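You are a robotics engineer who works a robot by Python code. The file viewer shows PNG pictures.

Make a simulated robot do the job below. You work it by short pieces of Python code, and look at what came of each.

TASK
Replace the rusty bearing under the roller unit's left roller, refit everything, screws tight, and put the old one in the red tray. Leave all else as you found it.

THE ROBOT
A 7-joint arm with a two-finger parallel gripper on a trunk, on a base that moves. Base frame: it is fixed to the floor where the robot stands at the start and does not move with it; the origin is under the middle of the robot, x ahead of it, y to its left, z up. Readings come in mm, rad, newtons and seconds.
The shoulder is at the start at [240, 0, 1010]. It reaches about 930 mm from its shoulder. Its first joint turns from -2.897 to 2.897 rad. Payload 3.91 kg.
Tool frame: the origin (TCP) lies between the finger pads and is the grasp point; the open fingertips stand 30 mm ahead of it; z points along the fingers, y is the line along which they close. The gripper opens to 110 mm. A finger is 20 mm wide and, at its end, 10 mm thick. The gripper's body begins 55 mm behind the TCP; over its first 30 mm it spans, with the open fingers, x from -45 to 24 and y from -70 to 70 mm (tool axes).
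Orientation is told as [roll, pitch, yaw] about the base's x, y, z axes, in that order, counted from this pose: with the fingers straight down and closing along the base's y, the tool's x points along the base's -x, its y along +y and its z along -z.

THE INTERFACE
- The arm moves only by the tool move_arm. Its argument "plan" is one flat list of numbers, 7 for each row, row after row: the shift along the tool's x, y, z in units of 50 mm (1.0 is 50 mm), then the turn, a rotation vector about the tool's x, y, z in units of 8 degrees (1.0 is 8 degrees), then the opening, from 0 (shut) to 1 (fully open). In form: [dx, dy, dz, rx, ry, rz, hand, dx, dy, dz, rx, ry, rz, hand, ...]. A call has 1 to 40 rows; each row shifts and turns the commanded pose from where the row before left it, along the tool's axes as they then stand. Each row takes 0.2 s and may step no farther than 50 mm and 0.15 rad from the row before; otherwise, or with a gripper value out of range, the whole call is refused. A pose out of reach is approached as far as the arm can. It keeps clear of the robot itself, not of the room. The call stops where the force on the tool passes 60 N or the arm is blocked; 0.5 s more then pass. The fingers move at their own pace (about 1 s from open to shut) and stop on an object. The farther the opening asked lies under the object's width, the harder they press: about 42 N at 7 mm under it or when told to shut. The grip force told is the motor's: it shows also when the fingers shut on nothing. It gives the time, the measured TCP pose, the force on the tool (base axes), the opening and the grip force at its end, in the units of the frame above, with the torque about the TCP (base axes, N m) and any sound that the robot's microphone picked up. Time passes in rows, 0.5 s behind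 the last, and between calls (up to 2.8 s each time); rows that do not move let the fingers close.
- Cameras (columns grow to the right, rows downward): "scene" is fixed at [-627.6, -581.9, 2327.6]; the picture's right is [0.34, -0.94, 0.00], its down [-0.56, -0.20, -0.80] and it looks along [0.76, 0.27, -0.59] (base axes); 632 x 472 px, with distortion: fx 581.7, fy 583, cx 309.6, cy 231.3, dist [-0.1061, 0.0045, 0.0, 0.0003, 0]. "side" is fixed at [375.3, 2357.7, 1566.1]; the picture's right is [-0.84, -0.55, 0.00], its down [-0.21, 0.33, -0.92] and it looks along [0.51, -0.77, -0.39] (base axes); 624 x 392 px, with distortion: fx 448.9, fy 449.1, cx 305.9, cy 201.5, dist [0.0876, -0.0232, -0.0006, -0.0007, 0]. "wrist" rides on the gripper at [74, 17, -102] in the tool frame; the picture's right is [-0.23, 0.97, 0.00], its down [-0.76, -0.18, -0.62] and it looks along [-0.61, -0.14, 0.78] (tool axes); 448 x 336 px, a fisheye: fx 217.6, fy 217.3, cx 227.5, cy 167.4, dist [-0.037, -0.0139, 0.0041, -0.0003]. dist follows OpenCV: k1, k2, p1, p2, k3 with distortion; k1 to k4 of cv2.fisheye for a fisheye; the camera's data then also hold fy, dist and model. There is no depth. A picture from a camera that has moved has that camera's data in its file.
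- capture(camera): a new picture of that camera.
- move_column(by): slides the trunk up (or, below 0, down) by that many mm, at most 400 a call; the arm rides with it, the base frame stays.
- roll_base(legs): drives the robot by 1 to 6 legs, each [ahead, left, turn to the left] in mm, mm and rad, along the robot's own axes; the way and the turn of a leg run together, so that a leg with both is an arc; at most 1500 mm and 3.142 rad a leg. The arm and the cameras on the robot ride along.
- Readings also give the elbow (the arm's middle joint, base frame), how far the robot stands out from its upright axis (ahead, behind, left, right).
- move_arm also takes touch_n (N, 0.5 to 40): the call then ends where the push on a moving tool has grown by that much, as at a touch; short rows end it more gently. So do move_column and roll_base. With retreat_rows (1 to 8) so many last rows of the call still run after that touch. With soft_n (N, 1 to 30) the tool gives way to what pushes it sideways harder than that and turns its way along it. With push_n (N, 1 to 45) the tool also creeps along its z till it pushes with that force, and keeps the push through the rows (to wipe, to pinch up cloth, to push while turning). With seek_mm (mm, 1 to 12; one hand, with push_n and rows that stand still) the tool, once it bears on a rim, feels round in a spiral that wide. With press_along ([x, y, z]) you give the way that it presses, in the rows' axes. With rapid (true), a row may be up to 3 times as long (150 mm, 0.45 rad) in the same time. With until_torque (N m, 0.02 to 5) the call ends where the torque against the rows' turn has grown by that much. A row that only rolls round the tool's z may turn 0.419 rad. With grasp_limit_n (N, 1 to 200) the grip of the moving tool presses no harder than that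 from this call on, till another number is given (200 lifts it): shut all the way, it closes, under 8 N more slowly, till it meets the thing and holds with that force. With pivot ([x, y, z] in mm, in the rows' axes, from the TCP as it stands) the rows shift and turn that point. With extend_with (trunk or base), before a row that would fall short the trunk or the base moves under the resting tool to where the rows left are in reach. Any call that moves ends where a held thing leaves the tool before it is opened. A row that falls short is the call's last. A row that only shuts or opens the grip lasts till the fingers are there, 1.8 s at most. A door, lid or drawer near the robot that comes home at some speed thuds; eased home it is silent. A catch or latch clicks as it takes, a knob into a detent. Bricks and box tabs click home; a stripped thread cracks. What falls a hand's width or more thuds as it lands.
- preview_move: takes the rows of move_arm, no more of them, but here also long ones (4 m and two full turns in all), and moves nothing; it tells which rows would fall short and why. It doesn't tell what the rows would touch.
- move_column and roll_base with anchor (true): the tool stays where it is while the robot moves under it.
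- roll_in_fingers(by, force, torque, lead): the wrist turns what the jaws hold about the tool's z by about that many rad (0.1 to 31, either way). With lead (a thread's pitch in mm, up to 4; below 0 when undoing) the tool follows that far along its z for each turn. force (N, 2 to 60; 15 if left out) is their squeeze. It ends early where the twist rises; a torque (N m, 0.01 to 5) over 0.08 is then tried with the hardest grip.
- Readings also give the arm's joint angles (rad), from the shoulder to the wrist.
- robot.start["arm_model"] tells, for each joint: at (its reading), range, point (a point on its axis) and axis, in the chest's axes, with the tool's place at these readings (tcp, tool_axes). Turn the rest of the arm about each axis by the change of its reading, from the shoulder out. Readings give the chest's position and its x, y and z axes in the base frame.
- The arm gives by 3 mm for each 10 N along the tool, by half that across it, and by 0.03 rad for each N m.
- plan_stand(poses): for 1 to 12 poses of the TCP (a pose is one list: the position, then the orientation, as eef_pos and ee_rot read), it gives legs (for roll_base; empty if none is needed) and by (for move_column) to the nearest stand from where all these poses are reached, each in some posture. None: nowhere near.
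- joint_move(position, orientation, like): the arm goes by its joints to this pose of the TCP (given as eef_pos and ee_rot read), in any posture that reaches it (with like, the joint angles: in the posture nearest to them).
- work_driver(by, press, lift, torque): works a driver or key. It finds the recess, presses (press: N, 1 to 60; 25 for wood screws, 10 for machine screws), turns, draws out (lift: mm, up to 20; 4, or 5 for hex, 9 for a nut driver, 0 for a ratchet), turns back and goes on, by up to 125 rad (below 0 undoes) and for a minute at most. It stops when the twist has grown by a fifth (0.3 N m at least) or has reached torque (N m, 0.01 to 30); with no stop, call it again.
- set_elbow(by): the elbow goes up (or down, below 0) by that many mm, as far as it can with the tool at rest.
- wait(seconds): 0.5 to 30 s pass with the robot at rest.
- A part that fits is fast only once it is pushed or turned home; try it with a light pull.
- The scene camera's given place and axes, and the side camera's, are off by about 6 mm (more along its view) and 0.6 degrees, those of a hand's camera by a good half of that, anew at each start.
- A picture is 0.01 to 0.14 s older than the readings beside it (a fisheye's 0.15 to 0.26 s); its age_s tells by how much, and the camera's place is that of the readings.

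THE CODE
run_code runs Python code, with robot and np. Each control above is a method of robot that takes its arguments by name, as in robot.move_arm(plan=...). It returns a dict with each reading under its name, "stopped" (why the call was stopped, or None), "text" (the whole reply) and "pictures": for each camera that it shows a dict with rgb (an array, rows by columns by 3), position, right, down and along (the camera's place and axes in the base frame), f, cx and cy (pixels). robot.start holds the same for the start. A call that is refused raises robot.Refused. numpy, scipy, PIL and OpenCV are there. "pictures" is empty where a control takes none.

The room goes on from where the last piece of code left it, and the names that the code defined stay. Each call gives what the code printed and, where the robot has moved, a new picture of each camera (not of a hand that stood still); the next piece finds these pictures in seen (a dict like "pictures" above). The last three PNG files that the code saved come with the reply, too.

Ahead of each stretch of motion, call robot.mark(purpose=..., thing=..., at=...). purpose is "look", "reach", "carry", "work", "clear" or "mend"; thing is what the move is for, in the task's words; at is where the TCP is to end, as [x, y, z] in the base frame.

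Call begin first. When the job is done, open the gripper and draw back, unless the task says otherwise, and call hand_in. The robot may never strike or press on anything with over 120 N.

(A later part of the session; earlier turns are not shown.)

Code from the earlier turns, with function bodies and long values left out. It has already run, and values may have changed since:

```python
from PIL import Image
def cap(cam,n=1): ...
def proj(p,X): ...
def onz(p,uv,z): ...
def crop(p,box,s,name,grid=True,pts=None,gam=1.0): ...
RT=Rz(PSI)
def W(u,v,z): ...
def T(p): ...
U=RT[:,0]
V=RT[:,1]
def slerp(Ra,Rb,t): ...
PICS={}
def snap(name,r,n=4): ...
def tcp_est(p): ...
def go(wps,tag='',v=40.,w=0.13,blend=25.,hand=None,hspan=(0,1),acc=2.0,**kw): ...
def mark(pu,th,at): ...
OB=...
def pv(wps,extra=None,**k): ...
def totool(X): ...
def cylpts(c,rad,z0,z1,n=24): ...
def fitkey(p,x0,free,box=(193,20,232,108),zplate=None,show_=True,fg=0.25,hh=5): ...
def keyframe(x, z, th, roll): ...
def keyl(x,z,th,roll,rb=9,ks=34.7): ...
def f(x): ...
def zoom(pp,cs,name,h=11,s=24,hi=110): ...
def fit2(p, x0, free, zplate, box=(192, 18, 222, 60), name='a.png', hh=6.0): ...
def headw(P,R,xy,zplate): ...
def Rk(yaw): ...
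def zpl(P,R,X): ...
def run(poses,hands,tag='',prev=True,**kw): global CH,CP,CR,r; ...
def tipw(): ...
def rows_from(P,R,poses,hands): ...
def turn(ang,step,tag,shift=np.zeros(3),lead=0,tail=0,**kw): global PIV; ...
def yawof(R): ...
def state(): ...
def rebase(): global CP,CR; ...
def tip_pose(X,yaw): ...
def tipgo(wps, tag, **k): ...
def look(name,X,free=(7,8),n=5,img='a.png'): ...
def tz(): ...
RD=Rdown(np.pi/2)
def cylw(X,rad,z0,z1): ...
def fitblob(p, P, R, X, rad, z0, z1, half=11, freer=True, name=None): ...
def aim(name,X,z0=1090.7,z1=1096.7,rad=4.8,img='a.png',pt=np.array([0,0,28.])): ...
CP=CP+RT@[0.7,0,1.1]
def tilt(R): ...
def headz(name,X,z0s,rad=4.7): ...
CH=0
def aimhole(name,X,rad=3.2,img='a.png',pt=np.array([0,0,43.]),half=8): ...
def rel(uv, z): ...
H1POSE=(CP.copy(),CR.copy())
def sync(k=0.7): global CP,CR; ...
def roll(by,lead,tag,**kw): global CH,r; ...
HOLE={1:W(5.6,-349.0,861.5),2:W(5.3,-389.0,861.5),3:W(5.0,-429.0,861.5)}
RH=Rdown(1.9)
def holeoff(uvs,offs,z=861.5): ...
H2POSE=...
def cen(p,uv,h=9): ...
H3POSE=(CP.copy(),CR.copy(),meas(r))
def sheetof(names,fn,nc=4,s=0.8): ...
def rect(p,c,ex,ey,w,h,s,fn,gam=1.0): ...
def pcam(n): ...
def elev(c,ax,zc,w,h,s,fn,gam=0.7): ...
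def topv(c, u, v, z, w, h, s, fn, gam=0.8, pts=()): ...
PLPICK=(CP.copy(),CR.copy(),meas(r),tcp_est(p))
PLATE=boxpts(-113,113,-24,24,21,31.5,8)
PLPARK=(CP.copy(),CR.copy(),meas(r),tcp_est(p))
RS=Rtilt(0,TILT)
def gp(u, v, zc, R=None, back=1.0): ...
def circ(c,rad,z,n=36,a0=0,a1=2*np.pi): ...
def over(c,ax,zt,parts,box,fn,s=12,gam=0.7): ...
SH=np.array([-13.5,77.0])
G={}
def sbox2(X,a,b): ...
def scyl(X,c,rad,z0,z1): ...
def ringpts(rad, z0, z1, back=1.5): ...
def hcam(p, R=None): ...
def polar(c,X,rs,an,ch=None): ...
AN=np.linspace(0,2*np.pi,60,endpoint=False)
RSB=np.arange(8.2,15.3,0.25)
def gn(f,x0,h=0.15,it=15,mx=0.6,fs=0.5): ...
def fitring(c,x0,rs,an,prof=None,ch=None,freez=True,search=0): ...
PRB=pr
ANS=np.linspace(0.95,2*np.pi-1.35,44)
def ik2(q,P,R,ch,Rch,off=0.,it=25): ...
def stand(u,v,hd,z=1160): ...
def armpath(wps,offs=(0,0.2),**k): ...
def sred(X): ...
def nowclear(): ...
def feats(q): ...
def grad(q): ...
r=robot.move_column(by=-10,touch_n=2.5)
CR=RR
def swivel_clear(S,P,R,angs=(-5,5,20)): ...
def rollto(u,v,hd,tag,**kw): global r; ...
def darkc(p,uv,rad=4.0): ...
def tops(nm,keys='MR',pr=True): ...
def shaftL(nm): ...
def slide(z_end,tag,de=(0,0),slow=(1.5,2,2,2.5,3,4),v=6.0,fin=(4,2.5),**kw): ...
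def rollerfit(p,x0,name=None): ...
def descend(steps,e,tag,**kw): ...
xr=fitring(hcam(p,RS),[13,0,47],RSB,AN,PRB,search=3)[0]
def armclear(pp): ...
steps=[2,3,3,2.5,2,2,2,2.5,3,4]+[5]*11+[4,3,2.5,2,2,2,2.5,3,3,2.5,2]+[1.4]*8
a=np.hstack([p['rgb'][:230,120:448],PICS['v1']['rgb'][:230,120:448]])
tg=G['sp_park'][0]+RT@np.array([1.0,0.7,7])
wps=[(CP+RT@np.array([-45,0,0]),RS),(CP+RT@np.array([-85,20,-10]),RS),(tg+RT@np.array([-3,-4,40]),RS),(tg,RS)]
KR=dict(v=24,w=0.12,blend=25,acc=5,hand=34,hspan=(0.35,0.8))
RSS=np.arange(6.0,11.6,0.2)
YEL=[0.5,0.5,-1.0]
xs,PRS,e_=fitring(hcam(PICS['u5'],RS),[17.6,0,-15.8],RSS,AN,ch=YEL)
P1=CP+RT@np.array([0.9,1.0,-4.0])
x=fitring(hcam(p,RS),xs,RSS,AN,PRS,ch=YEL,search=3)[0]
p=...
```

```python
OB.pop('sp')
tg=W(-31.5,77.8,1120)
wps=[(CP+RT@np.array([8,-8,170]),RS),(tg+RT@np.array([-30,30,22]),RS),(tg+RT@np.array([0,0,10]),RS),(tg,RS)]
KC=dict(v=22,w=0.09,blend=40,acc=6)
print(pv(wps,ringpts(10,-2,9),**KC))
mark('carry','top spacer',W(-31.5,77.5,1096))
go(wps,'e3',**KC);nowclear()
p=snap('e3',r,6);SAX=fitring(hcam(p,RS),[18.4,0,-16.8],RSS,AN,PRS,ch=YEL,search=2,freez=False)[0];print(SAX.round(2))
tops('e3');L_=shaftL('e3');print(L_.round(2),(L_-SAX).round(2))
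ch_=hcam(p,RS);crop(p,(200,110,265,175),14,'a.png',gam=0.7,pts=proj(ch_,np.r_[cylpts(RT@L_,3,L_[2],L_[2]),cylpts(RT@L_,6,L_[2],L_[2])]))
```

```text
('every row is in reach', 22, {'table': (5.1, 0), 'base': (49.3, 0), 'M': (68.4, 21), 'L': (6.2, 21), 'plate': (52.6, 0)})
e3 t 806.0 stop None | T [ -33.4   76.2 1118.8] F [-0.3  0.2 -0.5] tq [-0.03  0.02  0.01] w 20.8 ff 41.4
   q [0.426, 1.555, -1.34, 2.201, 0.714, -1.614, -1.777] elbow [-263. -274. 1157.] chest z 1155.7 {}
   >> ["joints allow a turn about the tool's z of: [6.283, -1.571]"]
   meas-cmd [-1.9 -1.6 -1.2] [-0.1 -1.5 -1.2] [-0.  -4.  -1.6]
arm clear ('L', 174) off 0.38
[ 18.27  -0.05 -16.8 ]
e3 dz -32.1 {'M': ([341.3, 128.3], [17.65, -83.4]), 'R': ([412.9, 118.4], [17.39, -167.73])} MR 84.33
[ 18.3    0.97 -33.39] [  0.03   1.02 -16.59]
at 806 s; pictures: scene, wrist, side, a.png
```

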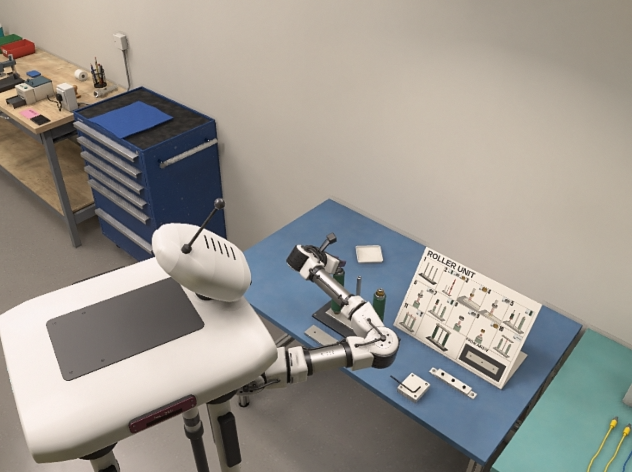

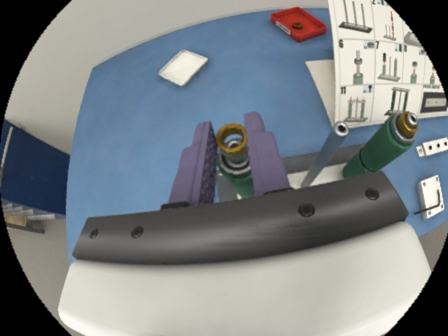

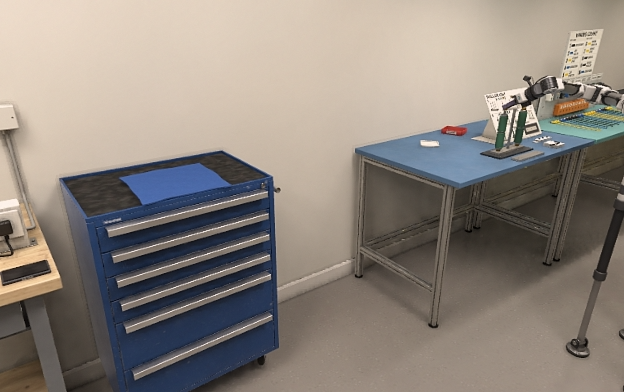

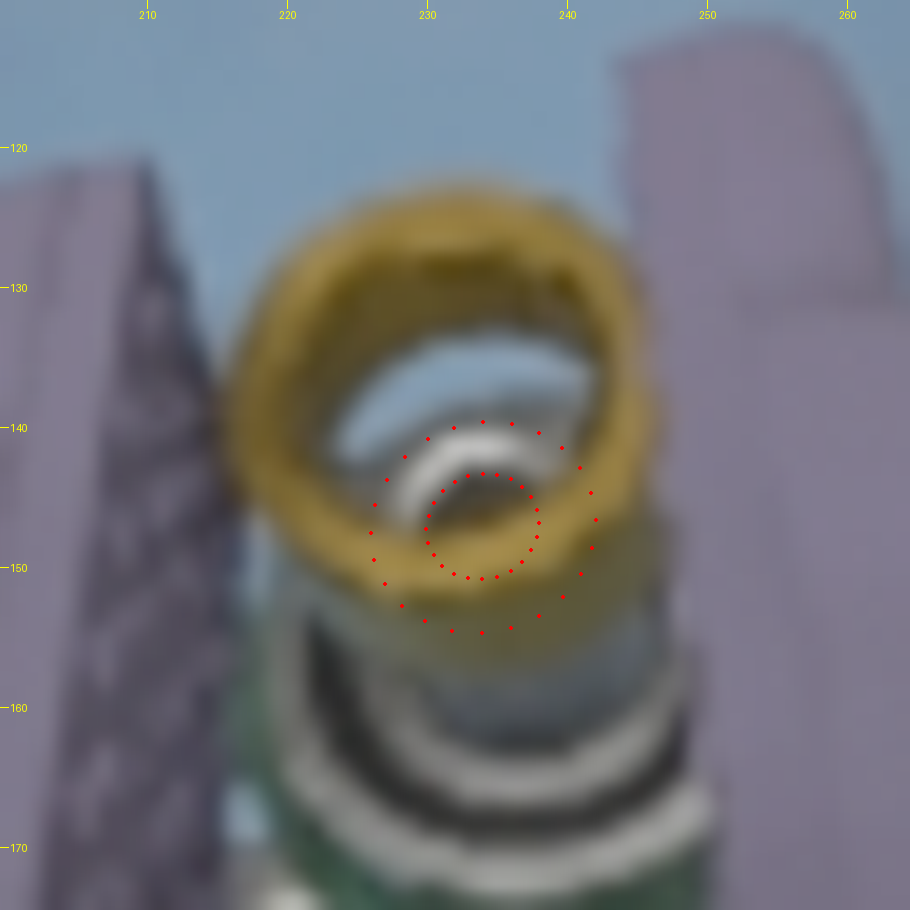

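```python
mark('work','top spacer',W(-31.5,78,1096))
steps=[1.5,1.5,1.5,1.5,1.5,1.5,2,2,2.5,2.5,2]+[1.3]*6;print(CP[2]-sum(steps))
s=np.cumsum(steps);P0=CP.copy()
run([(P0+RT@np.array([0,0.9*min(1,x/3),-x]),CR) for x in s],[0]*len(s),'e4',touch_n=5)
p=snap('e4',r,5);x=fitring(hcam(p,RS),SAX,RSS,ANS,PRS,ch=YEL,freez=False)[0];print(x.round(2),T(tcp_est(p)),T(G['sp_pick'][1]))
a=np.hstack([p['rgb'][90:190,180:290],PICS['u2']['rgb'][90:190,180:290]]);Image.fromarray(a).resize((a.shape[1]*6,600),Image.LANCZOS).save('a.png')
```

```text
1092.2
e4 t 809.7 stop stopped in row 16: the force on the tool changed by as much as was asked; the commanded pose now lies on the row's line, as far along as the tool got | T [ -32.4   77.1 1095.5] F [ 0.4 -0.  -0.3] tq [ 0.03 -0.03 -0.02] w 20.8 ff 41.7
   q [0.429, 1.529, -1.389, 2.213, 0.665, -1.6, -1.756] elbow [-266. -269. 1143.] chest z 1155.6 {}
   >> ["joints allow a turn about the tool's z of: [6.283, -1.571]", "stopped in row 16: the force on the tool changed by as much as was asked; the commanded pose now lies on the row's line, as far along as the tool got"]
   meas-cmd [-0.9 -1.6 -0.9] [-0.7 -0.5  0.9] [-1.1 -4.  -3.3]
[ 18.55   0.09 -16.8 ] [ -32.5    76.91 1096.14] [ -31.69   78.39 1096.28]
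at 810 s; pictures: scene, wrist, side, a.png
```

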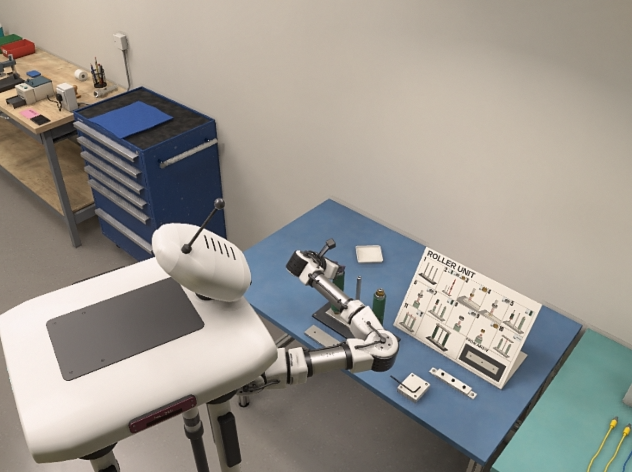

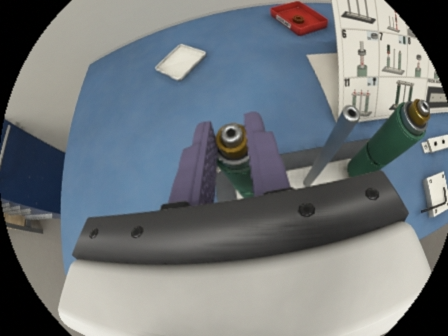

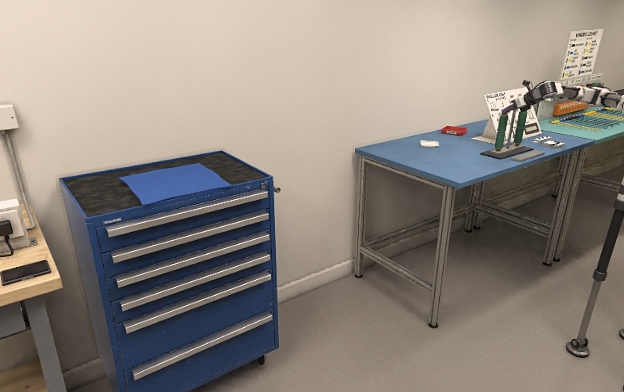

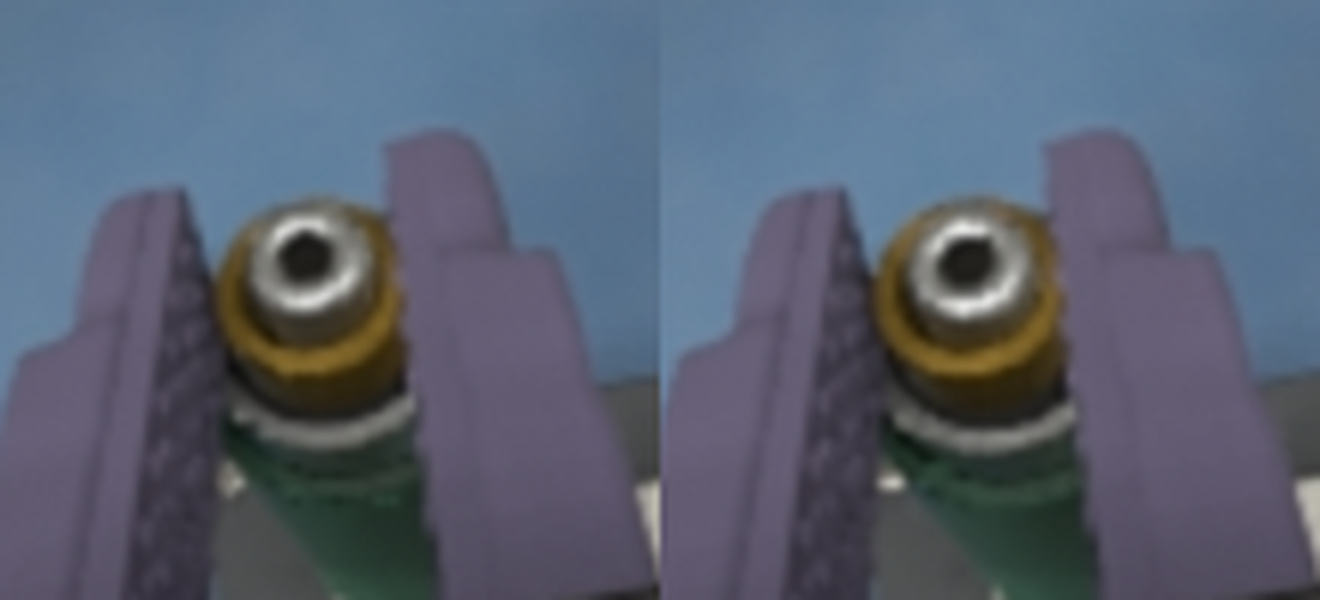

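```python
mark('clear','top spacer',CP)
run([(CP,CR)],[36],'e5');p=snap('e5',r,4)
OB['L']=lambda X:np.minimum(scyl(X,SH,20,880,1062),np.minimum(scyl(X,SH,16,880,1070),scyl(X,SH,10,860,1087)))
tg=PLPARK[0]+RT@np.array([0.4,0.8,11])
wps=[(CP+RT@np.array([-50,0,6]),RS),(W(-145,30,1050),slerp(RD,RS,0.45)),(tg+[0,0,45],RD),(tg,RD)]
KR=dict(v=30,w=0.11,blend=35,acc=4.5,hand=62,hspan=(0.25,0.75))
print(pv(wps,**KR))
mark('reach','top plate',tg-[0,0,11])
go(wps,'e6',**KR);nowclear()
p=snap('e6',r,5)
topv(pcam('e6'),-131,-30,860.5,220,90,6,'a.png',pts=[T(tcp_est(p))[:2]])
```

```text
e5 t 810.5 stop None | T [ -32.4   77.1 1095.5] F [-0.6 -0.7  0.3] tq [ 0.01  0.05 -0.01] w 35.8 ff 0.0
   q [0.429, 1.529, -1.389, 2.213, 0.665, -1.602, -1.756] elbow [-266. -269. 1143.] chest z 1155.7 {}
   meanF [-0.23  0.01  0.39]
   >> ["joints allow a turn about the tool's z of: [6.283, -1.571]"]
   meas-cmd [-0.9 -1.6 -0.9] [-0.7 -0.9  1. ] [-1.1 -4.  -3.3]
('every row is in reach', 23, {'table': (13.1, 22), 'base': (16.9, 22), 'M': (39.8, 20), 'R': (52.6, 20), 'L': (1.9, 0), 'plate': (7.3, 22)})
e6 t 815.4 stop None | T [-130.2   -8.1  893.5] F [ 0.3  0.  -0.3] tq [ 0.05 -0.    0.04] w 61.7 ff 0.0
   q [0.62, 1.419, -1.628, 2.051, 1.405, -1.588, -0.433] elbow [-315. -322. 1098.] chest z 1153.9 {}
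   >> ["joints allow a turn about the tool's z of: [3.491, -2.443]"]
   meas-cmd [ 0.4 -0.9  0.4] [ 0.3 -1.3  0.7] [-0.  -3.  -0.8]
arm clear ('M', 53) off 0.16
at 815 s; pictures: scene, wrist, side, a.png
```

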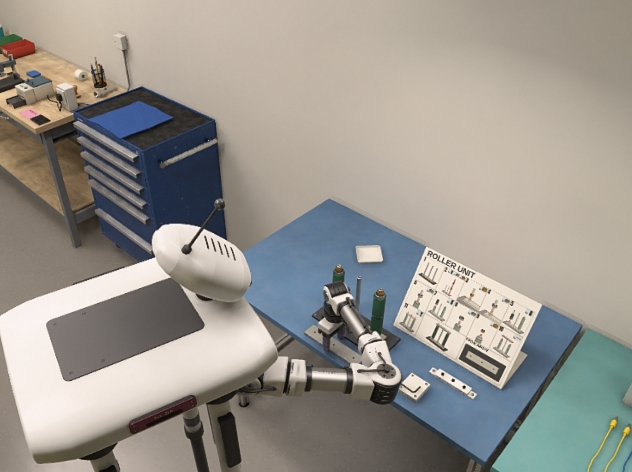

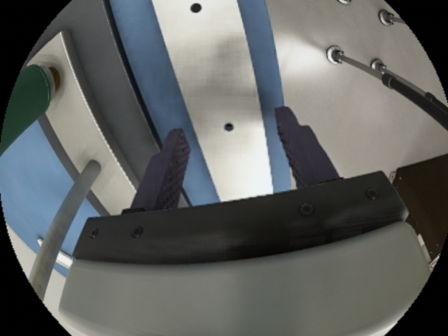

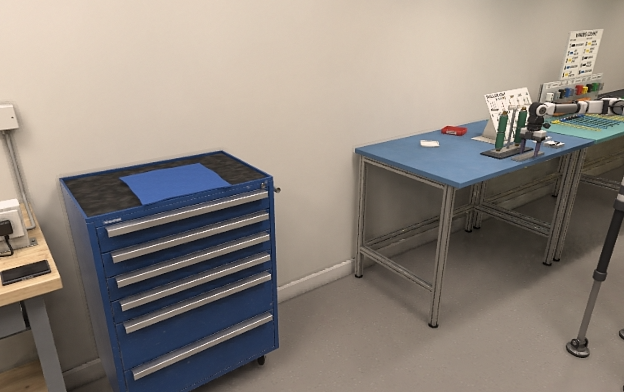

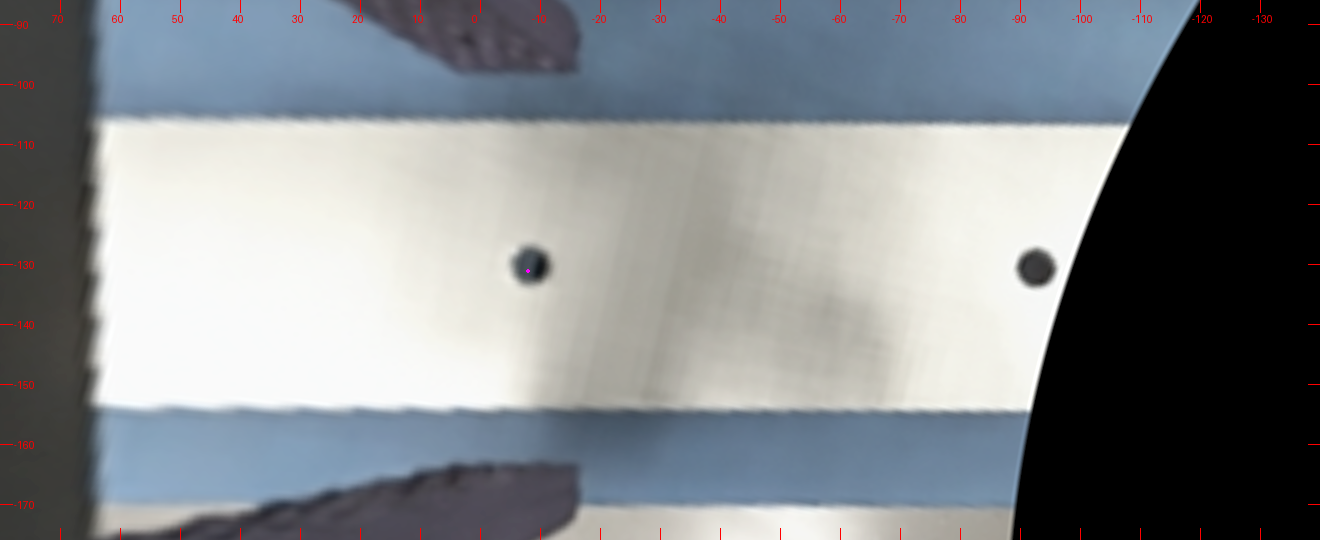

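```python
def plateholes(nm,dz,pr=True):
    p=PICS[nm];c=hcam(p,RD);C=c['position']@RT;X=[]
    for v_,rad in((0,6.5),(-85.3,6.5)):
        uv=darkc(p,proj(c,RT@np.array([0,v_,dz]))[0],rad);X.append(onz(c,uv,dz)@RT)
    s=85.3/np.linalg.norm(X[0]-X[1]);X=[C+(x-C)*s for x in X]
    if pr: print(nm,X[0].round(2),X[1].round(2),'yaw',round((X[0][0]-X[1][0])/85.3*-1000,1))
    return X
for nm,dz in(('t1',-22.5),('t2',-22.5),('t3',-22.5),('t5',-22.5),('t6',-21),('e6',-33)): plateholes(nm,dz)
```

```text
t1 [  1.32  -1.12 -20.53] [  0.25 -86.41 -20.53] yaw -12.5
t2 [ -0.8   -3.94 -14.98] [ -3.27 -89.2  -14.98] yaw -29.0
t3 [ -0.97  -4.02 -14.85] [ -2.83 -89.3  -14.85] yaw -21.8
t5 [ -0.73  -3.64 -16.25] [ -2.08 -88.93 -16.25] yaw -15.9
t6 [ -0.7   -3.71 -15.15] [ -2.06 -89.   -15.15] yaw -15.9
e6 [  1.13   0.36 -35.38] [  0.81 -84.94 -35.38] yaw -3.7
at 815 s; pictures: none, as the robot has not moved
```

```python
def mhole(nm,dz):
    p=PICS[nm];c=hcam(p,RD);uv=darkc(p,proj(c,RT@np.array([0,0,dz]))[0],6.5);X=onz(c,uv,dz)@RT;print(nm,uv.round(2),X.round(2));return X
for nm,dz in(('t1',-22.5),('t2',-22.5),('t3',-22.5),('t5',-22.5),('t6',-21.5),('e6',-33.2)): mhole(nm,dz)
print(T(tcp_est(p)),T(CP))
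```

```text
t1 [227.69 135.01] [  1.58   0.   -22.5 ]
t2 [230.   135.02] [  0.12   0.35 -22.5 ]
t3 [230.25 134.96] [ -0.05   0.35 -22.5 ]
t5 [229.98 134.41] [  0.03  -0.1  -22.5 ]
t6 [229.94 135.22] [  0.07  -0.08 -21.5 ]
e6 [228.43 126.14] [  0.88  -0.76 -33.2 ]
[-131.24   -7.97  893.23] [-130.6   -7.2  893.1]
at 815 s; pictures: none, as the robot has not moved
```

```python
P1=CP+RT@np.array([0.7,-0.7,-10.6])
go([(P1,CR)],'e7',v=3,acc=1.5,hand=55,touch_n=4)
p=snap('e7',r,4);X=mhole('e7',-22.4)
if r['stopped'] is None and np.abs(X[:2]).max()<1.8:
    run([(CP,CR)]*2,[49,0],'e8')
    if r['finger_force']<30: run([(CP,CR)],[0],'e8b')
    p=snap('e8',r,5);mhole('e8',-22.4)
```

```text
e7 t 817.3 stop None | T [-130.   -10.7  882.8] F [-0.2  0.2 -1. ] tq [-0.01 -0.   -0.02] w 59.6 ff 0.1
   q [0.621, 1.405, -1.648, 2.042, 1.384, -1.576, -0.442] elbow [-316. -321. 1092.] chest z 1153.9 {}
   >> ["joints allow a turn about the tool's z of: [3.491, -2.443]"]
   meas-cmd [-0.1 -2.8  0.3] [ 0.5 -1.3  0.4] [-0.  -3.  -0.8]
e7 [230.78 137.1 ] [ -0.03   1.96 -22.4 ]
at 817 s; pictures: scene, wrist, side
```

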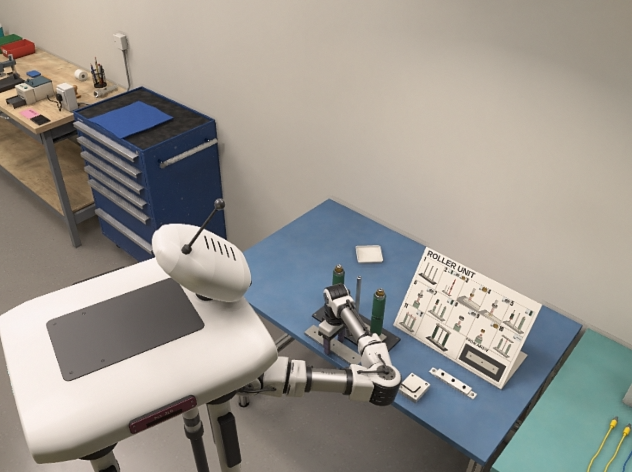

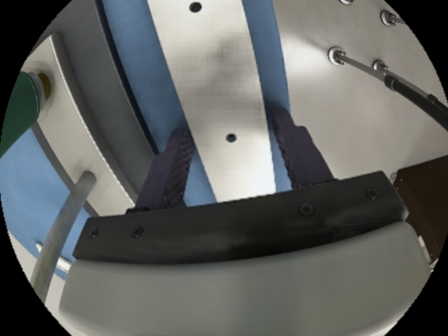

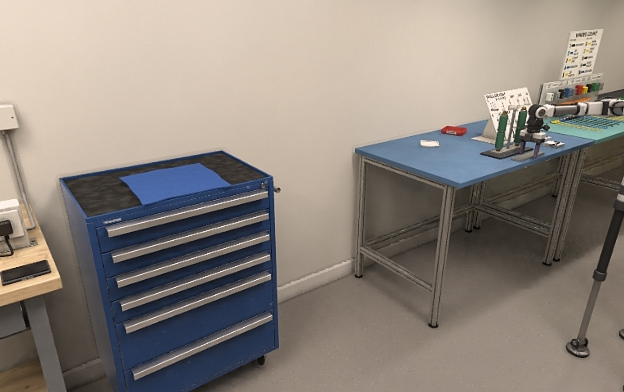

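```python
P1=CP+RT@np.array([0,0.7,0])
run([(P1,CR)]*3,[54,48,0],'e8')
if r['finger_force']<30: run([(CP,CR)],[0],'e8b')
p=snap('e8',r,5);PH=mhole('e8',-22.4);print(darkc(p,(195,6),3.5),darkc(PICS['t3'],(194,5),3.5))
```

```text
e8 t 818.8 stop None | T [-131.1   -9.4  881.9] F [ 0.   0.8 -0.4] tq [-0.09  0.11  0.02] w 47.8 ff 41.6
   q [0.621, 1.403, -1.649, 2.042, 1.382, -1.576, -0.442] elbow [-316. -320. 1091.] chest z 1153.9 {}
   meanF [-0.13 -0.1  -0.04]
   >> ["joints allow a turn about the tool's z of: [3.491, -2.443]"]
   meas-cmd [-1.2 -2.2 -0.6] [ 0.3 -1.9 -0.4] [-0.  -3.  -0.8]
e8 [230.47 137.79] [  0.28   2.42 -22.4 ]
[196.03   5.29] [196.19   4.47]
at 819 s; pictures: scene, wrist, side
```

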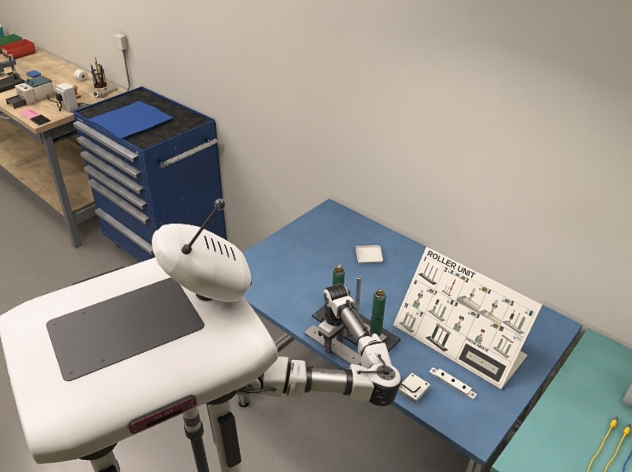

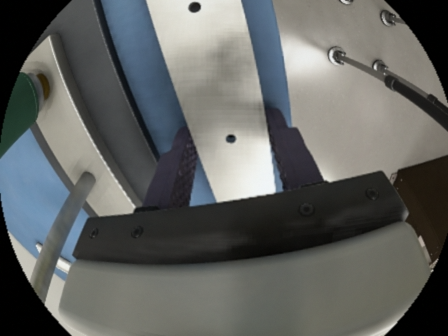

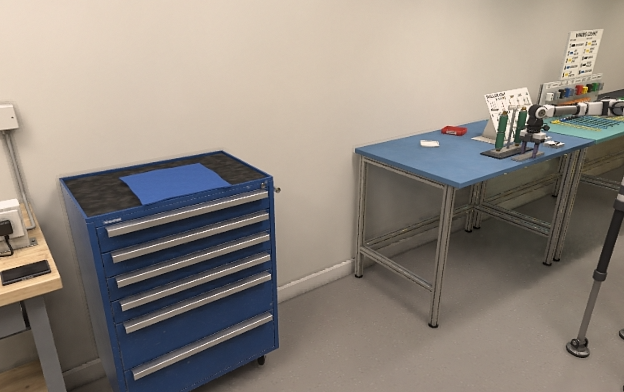

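```python
OB.pop('plate');print(T(PLPICK[3]),T(PLPICK[2][0]),T(PLPICK[2][2]))
tg=W(-13.0,-8.6,1124.5)
wps=[(W(-131,-8,1135),CR),(tg+RT@np.array([-25,0,18]),CR),(tg+[0,0,9],CR),(tg,CR)]
KC=dict(v=22,w=0.09,blend=45,acc=6)
print(pv(wps,PLATE,**KC))
mark('carry','top plate',W(-13,-9,1114))
go(wps,'e9',**KC);nowclear()
p=snap('e9',r,6);mhole('e9',-22.2);print(darkc(p,(195,6),3.5),T(tcp_est(p)))
def pair(ps,box,s,fn,gam=0.7):
    a=np.hstack([q['rgb'][box[1]:box[3],box[0]:box[2]] for q in ps]);a=(255*(a/255.)**gam).astype(np.uint8);Image.fromarray(a).resize((a.shape[1]*s,a.shape[0]*s),Image.LANCZOS).save(fn)
pair([PICS['t2'],p,PICS['t3']],(218,124,244,150),16,'a.png',0.55)
pair([PICS['t2'],p,PICS['t3']],(140,0,300,150),3,'b.png')
s=cap('scene',4);crop(s,(310,230,420,370),7,'c.png')
```

```text
[ -12.82   -7.52 1113.99] [ -12.23   -7.42 1114.5 ] [ -13.01   -7.51 1114.06]
('every row is in reach', 23, {'table': (2.8, 0), 'base': (32.9, 0), 'M': (6.0, 22), 'R': (6.0, 22), 'L': (6.0, 22)})
e9 t 823.7 stop None | T [ -15.4   -9.4 1122.8] F [ 0.   1.  -2.8] tq [ 0.01 -0.02 -0.02] w 47.8 ff 41.8
   q [0.394, 1.812, -1.377, 1.508, 1.801, -1.773, -0.707] elbow [-272. -253. 1246.] chest z 1154.0 {}
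   >> ["joints allow a turn about the tool's z of: [3.84, -2.269]"]
   meas-cmd [-2.4 -0.8 -1.7] [-1.  -2.2 -2.6] [-0.  -3.  -0.8]
arm clear ('M', 182) off 0.04
e9 [230.46 138.29] [  0.35   2.68 -22.2 ]
[195.34   4.9 ] [ -14.98   -9.86 1122.78]
at 824 s; pictures: scene, wrist, side, a.png, b.png, c.png
```

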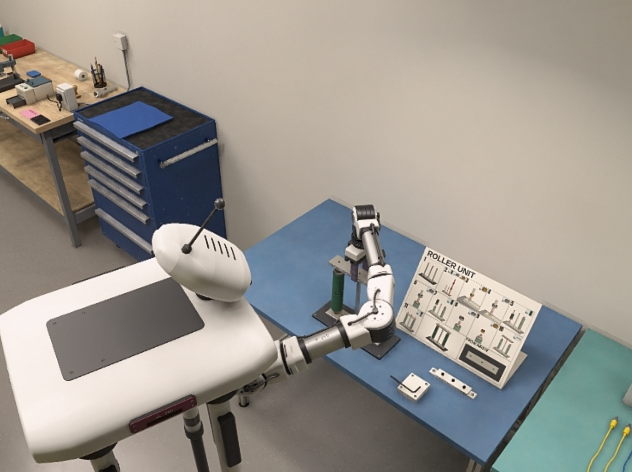

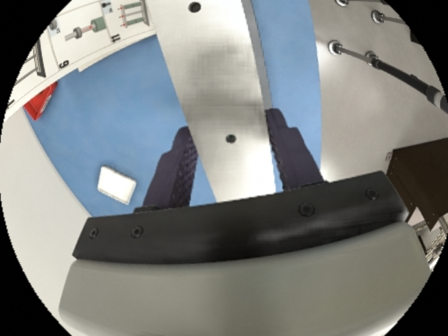

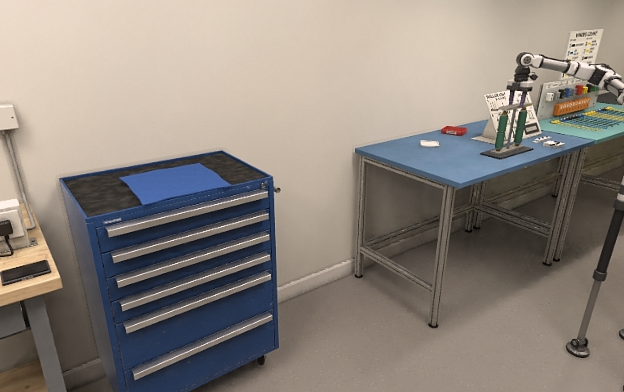

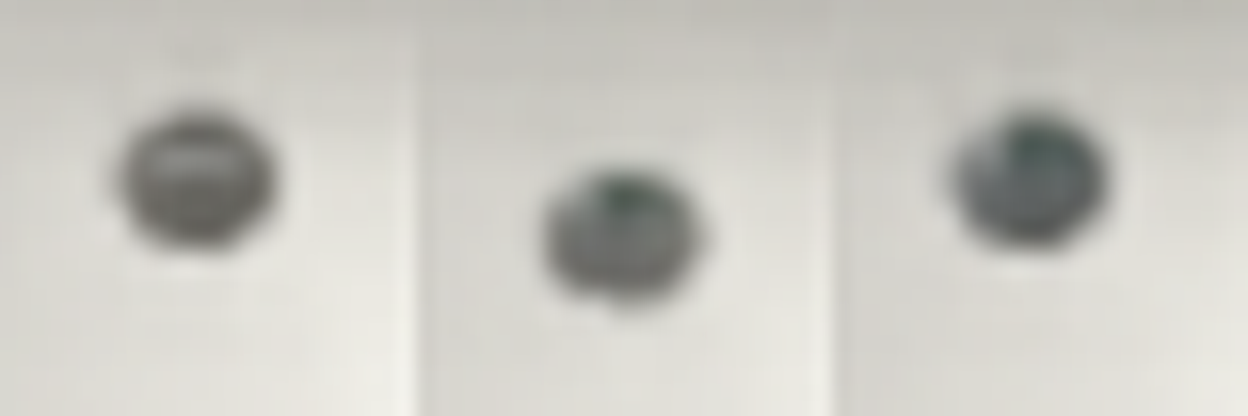

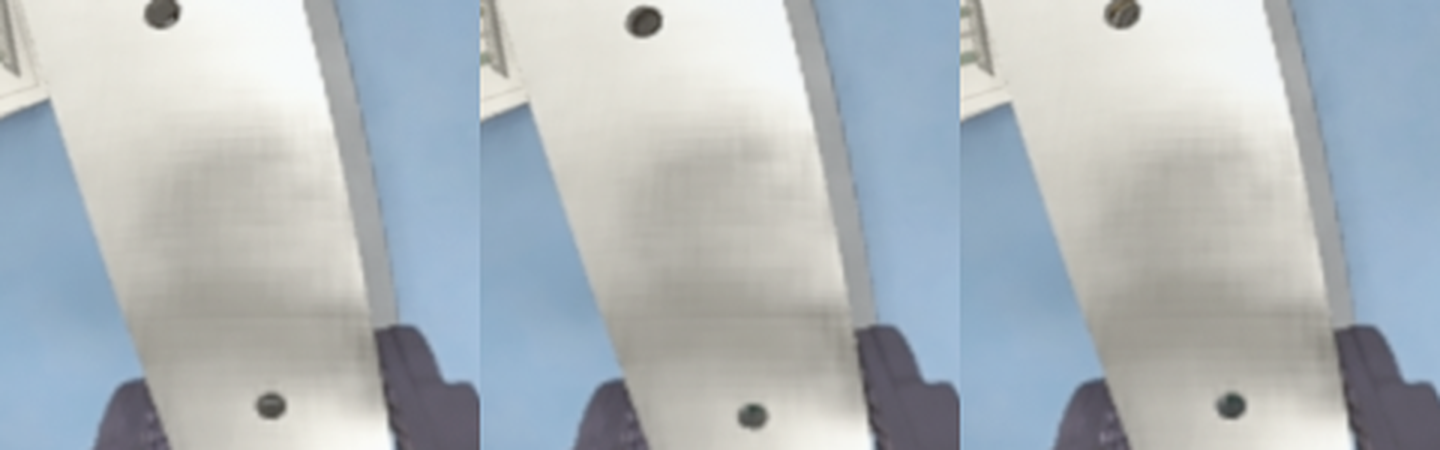

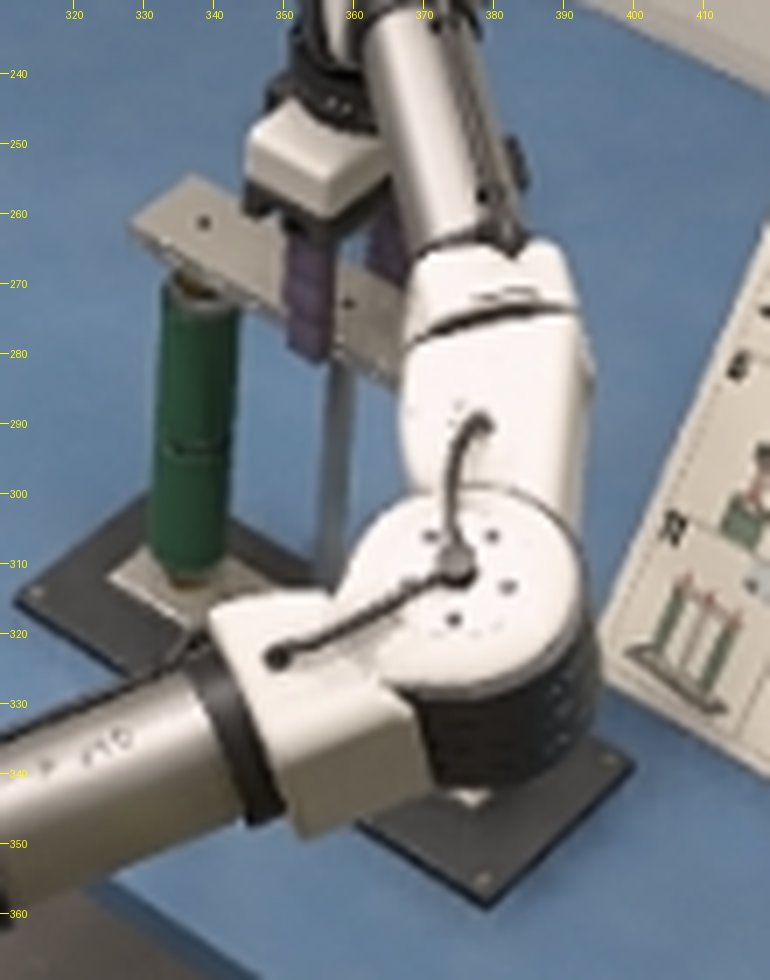

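```python
mark('work','top plate',W(-13,-9.5,1114))
steps=[0.6,1.0]+[1.2]*10;s=np.cumsum(steps);P0=CP.copy()
run([(P0+RT@np.array([1.3*min(1,x/1.6),0.2*min(1,x/1.6),-x]),CR) for x in s],[0]*len(s),'e10',touch_n=6)
p=snap('e10',r,6);mhole('e10',-22.2);print(darkc(p,(195,6),3.5),T(tcp_est(p)))
pair([PICS['t2'],p],(218,124,244,150),16,'a.png',0.55)
pair([PICS['t2'],p],(140,0,300,150),4,'b.png')
```

```text
e10 t 826.4 stop None | T [ -12.3  -10.2 1112.7] F [0.8 0.3 3.2] tq [-0.02  0.    0.01] w 47.8 ff 41.4
   q [0.393, 1.794, -1.386, 1.515, 1.785, -1.761, -0.705] elbow [-269. -258. 1239.] chest z 1154.2 {}
   >> ["joints allow a turn about the tool's z of: [3.84, -2.269]"]
   meas-cmd [-0.6 -1.8  1.8] [-0.9 -1.6  0.5] [-0.  -3.  -0.8]
e10 [230.53 138.28] [  0.3    2.69 -22.2 ]
[197.11   7.25] [ -12.36   -9.68 1112.28]
at 826 s; pictures: scene, wrist, side, a.png, b.png
```

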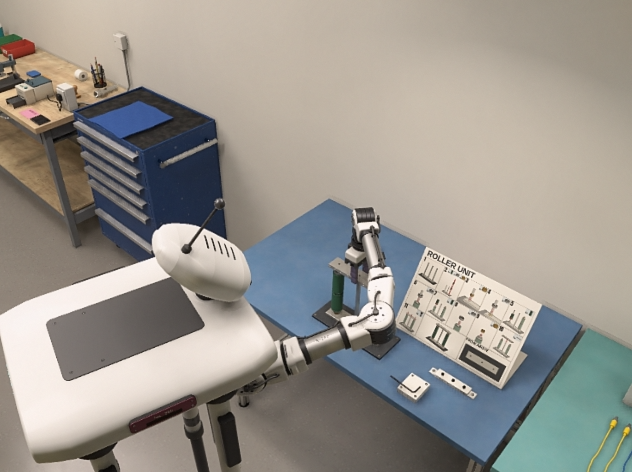

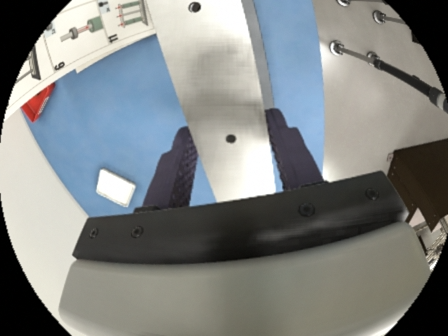

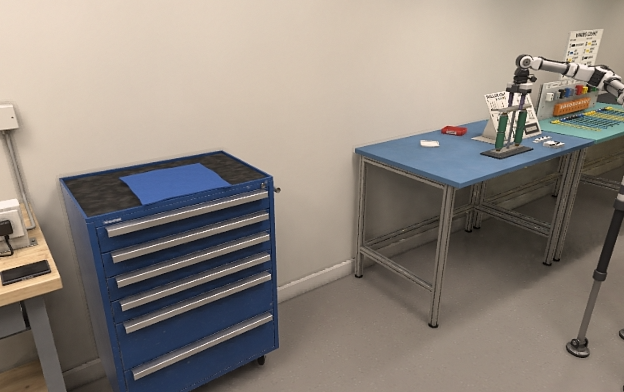

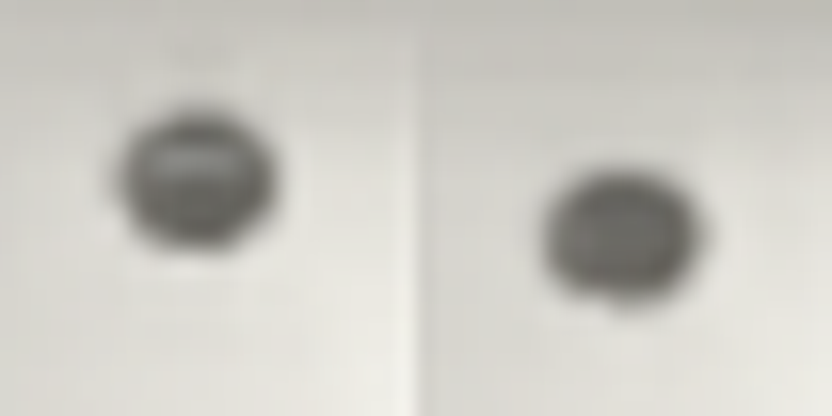

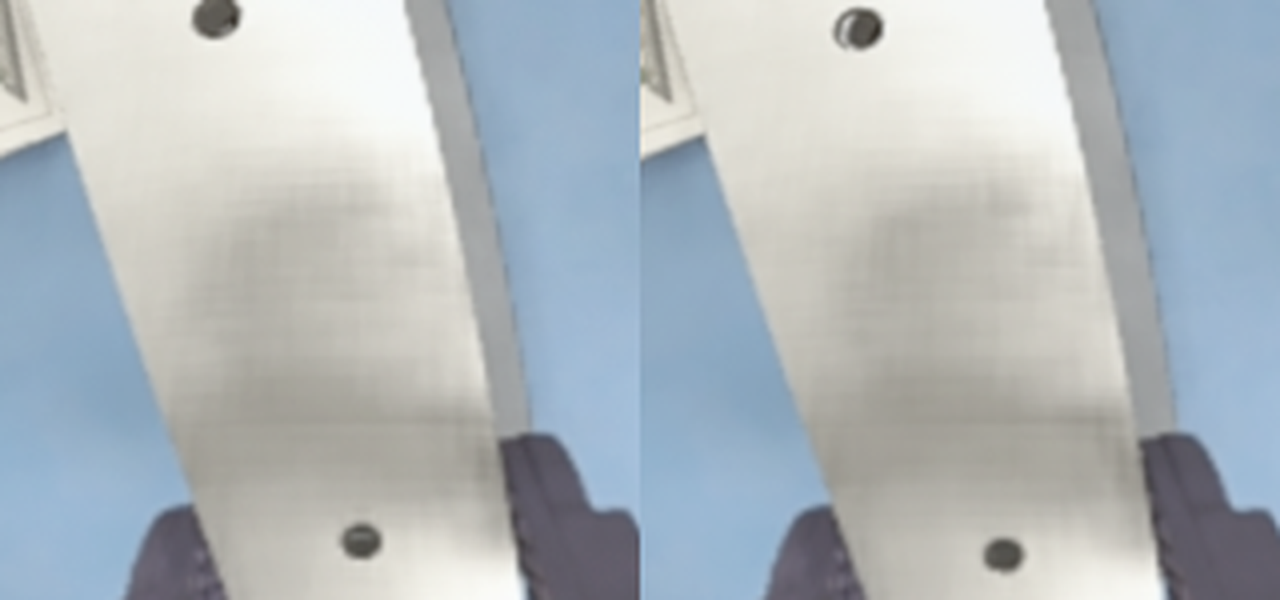

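```python
def holeviews(names,fn,which=((0,0),(0,-85.3)),dzs=None):
    rows=[]
    for a,b in which:
        row=[]
        for i,nm in enumerate(names):
            c=pcam(nm);X=W(-13.2+a,-7.8+b,1091.8);row.append(rect(c,X,-V,-U,16,16,18,None,0.55))
        rows.append(np.hstack(row))
    Image.fromarray(np.vstack(rows)).save(fn)
PICS['e10b']=snap('e10b',r,12)
holeviews(['t0','t1','t2','e10','e10b'],'a.png')
print(r['force'],r['wrist_torque'])
```

```text
[0.9, 0.0, 3.2] [-0.02, 0.01, 0.01]
at 826 s; pictures: a.png
```

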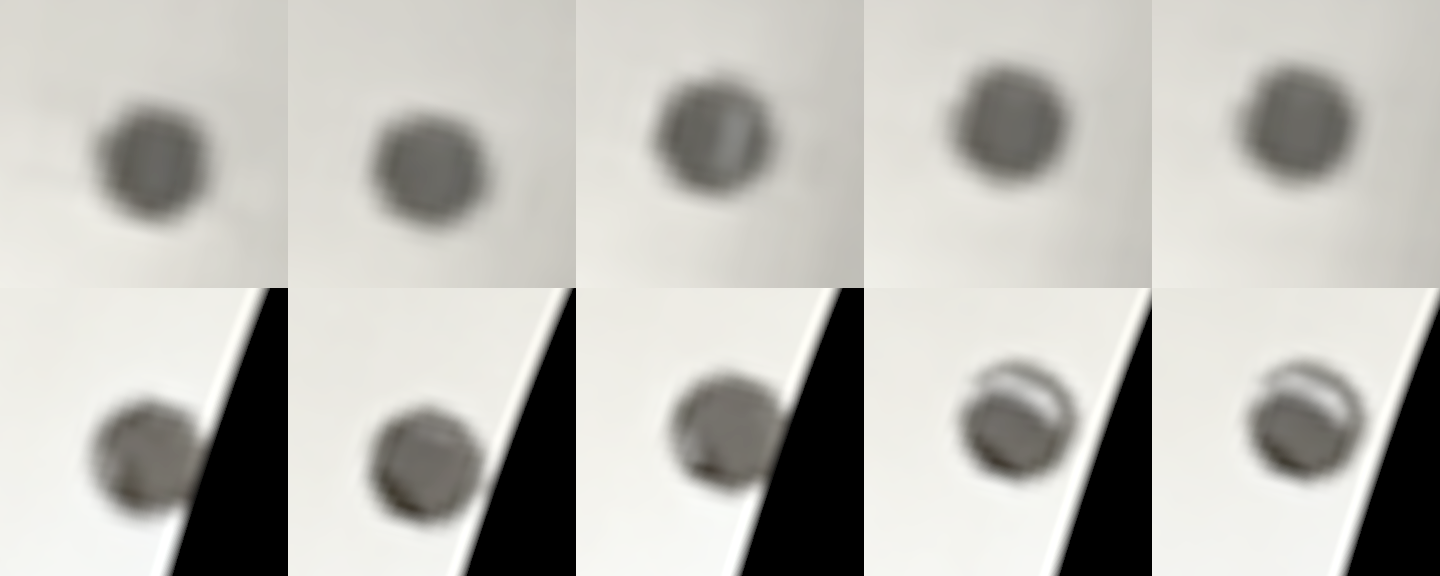

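```python
print([T(h[0]) if isinstance(h,tuple) else T(h) for h in(H1POSE,H2POSE,H3POSE)],HOLE)
mark('clear','top plate',CP+[0,0,40])
run([(CP+[0,0,1.0],CR)]*2,[44,60],'e11');p=snap('e11',r,6);mhole('e11',1091.8-tcp_est(p)[2])
OB['top']=lambda X:sbox2(X,(-38,-122,1082),(12,106,1092))
tg=W(5.3,-389,906)
wps=[(CP+[0,0,50],RD),(W(-13,-150,1172),None),(W(-15,-320,1090),None),(tg+[0,0,50],RH),(tg,RH)]
KR=dict(v=34,w=0.1,blend=45,acc=5,hand=21,hspan=(0.2,0.7))
print(pv(wps,**KR))
mark('reach','middle screw',W(5.3,-389,894))
go(wps,'j0',**KR);nowclear()
sync(0.7);e=aim('j0',W(5.3,-389,864),861.5,867.5)
```

```text
[array([   6.49, -350.14,  893.67]), array([   6.28, -388.01,  893.49]), array([   6.12, -429.1 ,  893.2 ])] {1: array([ 656.73, -573.55,  861.5 ]), 2: array([ 641.72, -610.63,  861.5 ]), 3: array([ 626.72, -647.71,  861.5 ])}
e11 t 827.3 stop None | T [ -14.1   -9.6 1111.5] F [-0.6 -0.6  0.2] tq [-0.01 -0.01 -0.02] w 59.7 ff 0.1
   q [0.393, 1.792, -1.386, 1.518, 1.784, -1.761, -0.702] elbow [-269. -254. 1240.] chest z 1154.1 {}
   >> ["joints allow a turn about the tool's z of: [3.84, -2.269]"]
   meas-cmd [-2.4 -1.2 -0.4] [-1.5 -1.1 -1.6] [-0.  -3.  -0.8]
e11 [229.54 138.4 ] [  0.6    0.99 -19.43]
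('every row is in reach', 22, {'table': (26.0, 21), 'block': (61.2, 21), 'holder': (14.0, 21), 'sheet': (72.6, 21), 'M': (20.9, 0), 'R': (53.6, 5), 'L': (64.8, 0), 'top': (3.7, 0)})
j0 t 832.0 stop None | T [   6.8 -390.4  906.5] F [-0.6  0.3  0.1] tq [0.01 0.02 0.02] w 21.1 ff 0.0
   q [0.768, 1.499, -1.576, 1.065, 1.513, -1.529, -1.897] elbow [-351. -356. 1127.] chest z 1153.9 {}
   >> ["joints allow a turn about the tool's z of: [4.887, -1.047]"]
   meas-cmd [ 1.5 -1.4  0.5] [ 1.4 -2.4  0.5] [ 3.8 -1.9 -1. ]
arm clear ('sheet', 146) off -0.01
j0 offset (table) [-1.71  0.21] r 4.53 seen at [   4.7 -390.7]
at 832 s; pictures: scene, wrist, side, a.png
```

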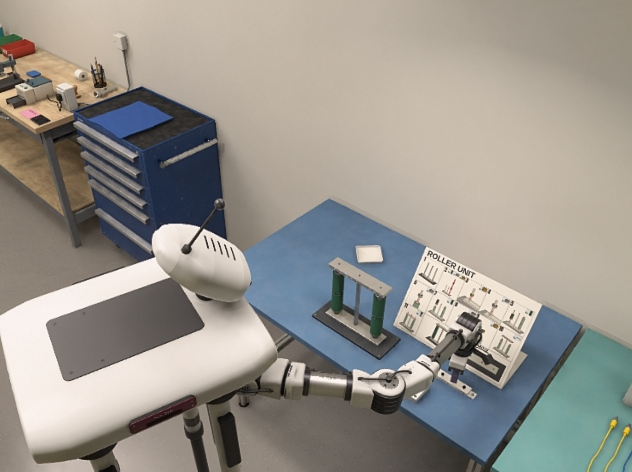

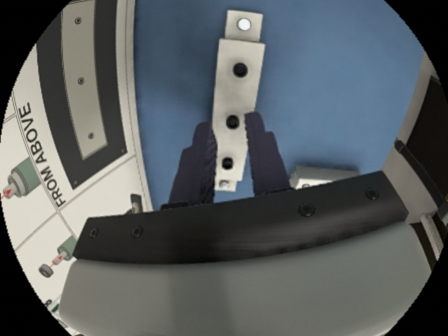

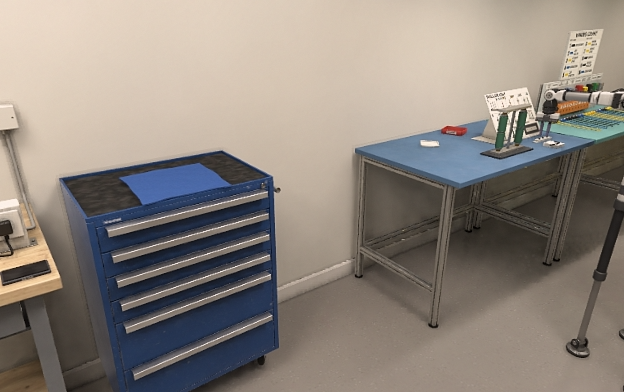

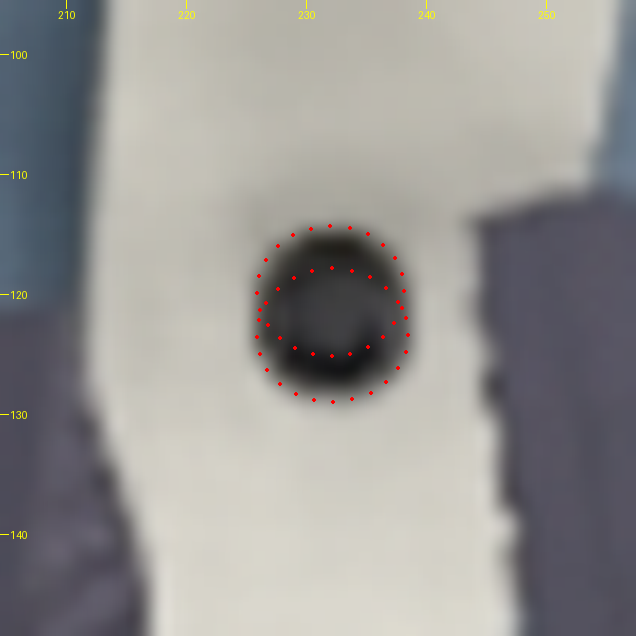

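```python
def sinkto(e,steps,tag,hand,**kw):
    s=np.cumsum(steps);P0=CP.copy();h0=CH
    return run([(P0+e*min(1,x/5)+[0,0,-x],CR) for x in s],[h0+(hand-h0)*min(1,x/s[-1]*1.5) for x in s],tag,**kw)
sinkto(e*0.85,[1.5,2.5,2.5,2]+[1.1]*7,'j1',18,touch_n=2.5)
e=aim('j1',W(5.3,-389.5,864),861.5,867.5);print(T(CP))
```

```text
j1 t 834.9 stop stopped in row 11: the force on the tool changed by as much as was asked; the commanded pose now lies on the row's line, as far along as the tool got | T [   4.4 -390.2  892. ] F [ 0.5 -1.1 -0.1] tq [-0.02  0.05  0.04] w 18.0 ff 0.3
   q [0.775, 1.477, -1.581, 1.073, 1.494, -1.513, -1.894] elbow [-358. -355. 1117.] chest z 1153.8 {}
   >> ["joints allow a turn about the tool's z of: [4.887, -1.047]", "stopped in row 11: the force on the tool changed by as much as was asked; the commanded pose now lies on the row's line, as far along as the tool got"]
   meas-cmd [-0.4 -0.  -0.3] [-0.5 -1.5  0.3] [-0.8 -1.2 -0.3]
j1 offset (table) [1.67 2.17] r 4.53 seen at [   5.4 -388.6]
[   4.86 -390.15  892.3 ]
at 835 s; pictures: scene, wrist, side, a.png
```

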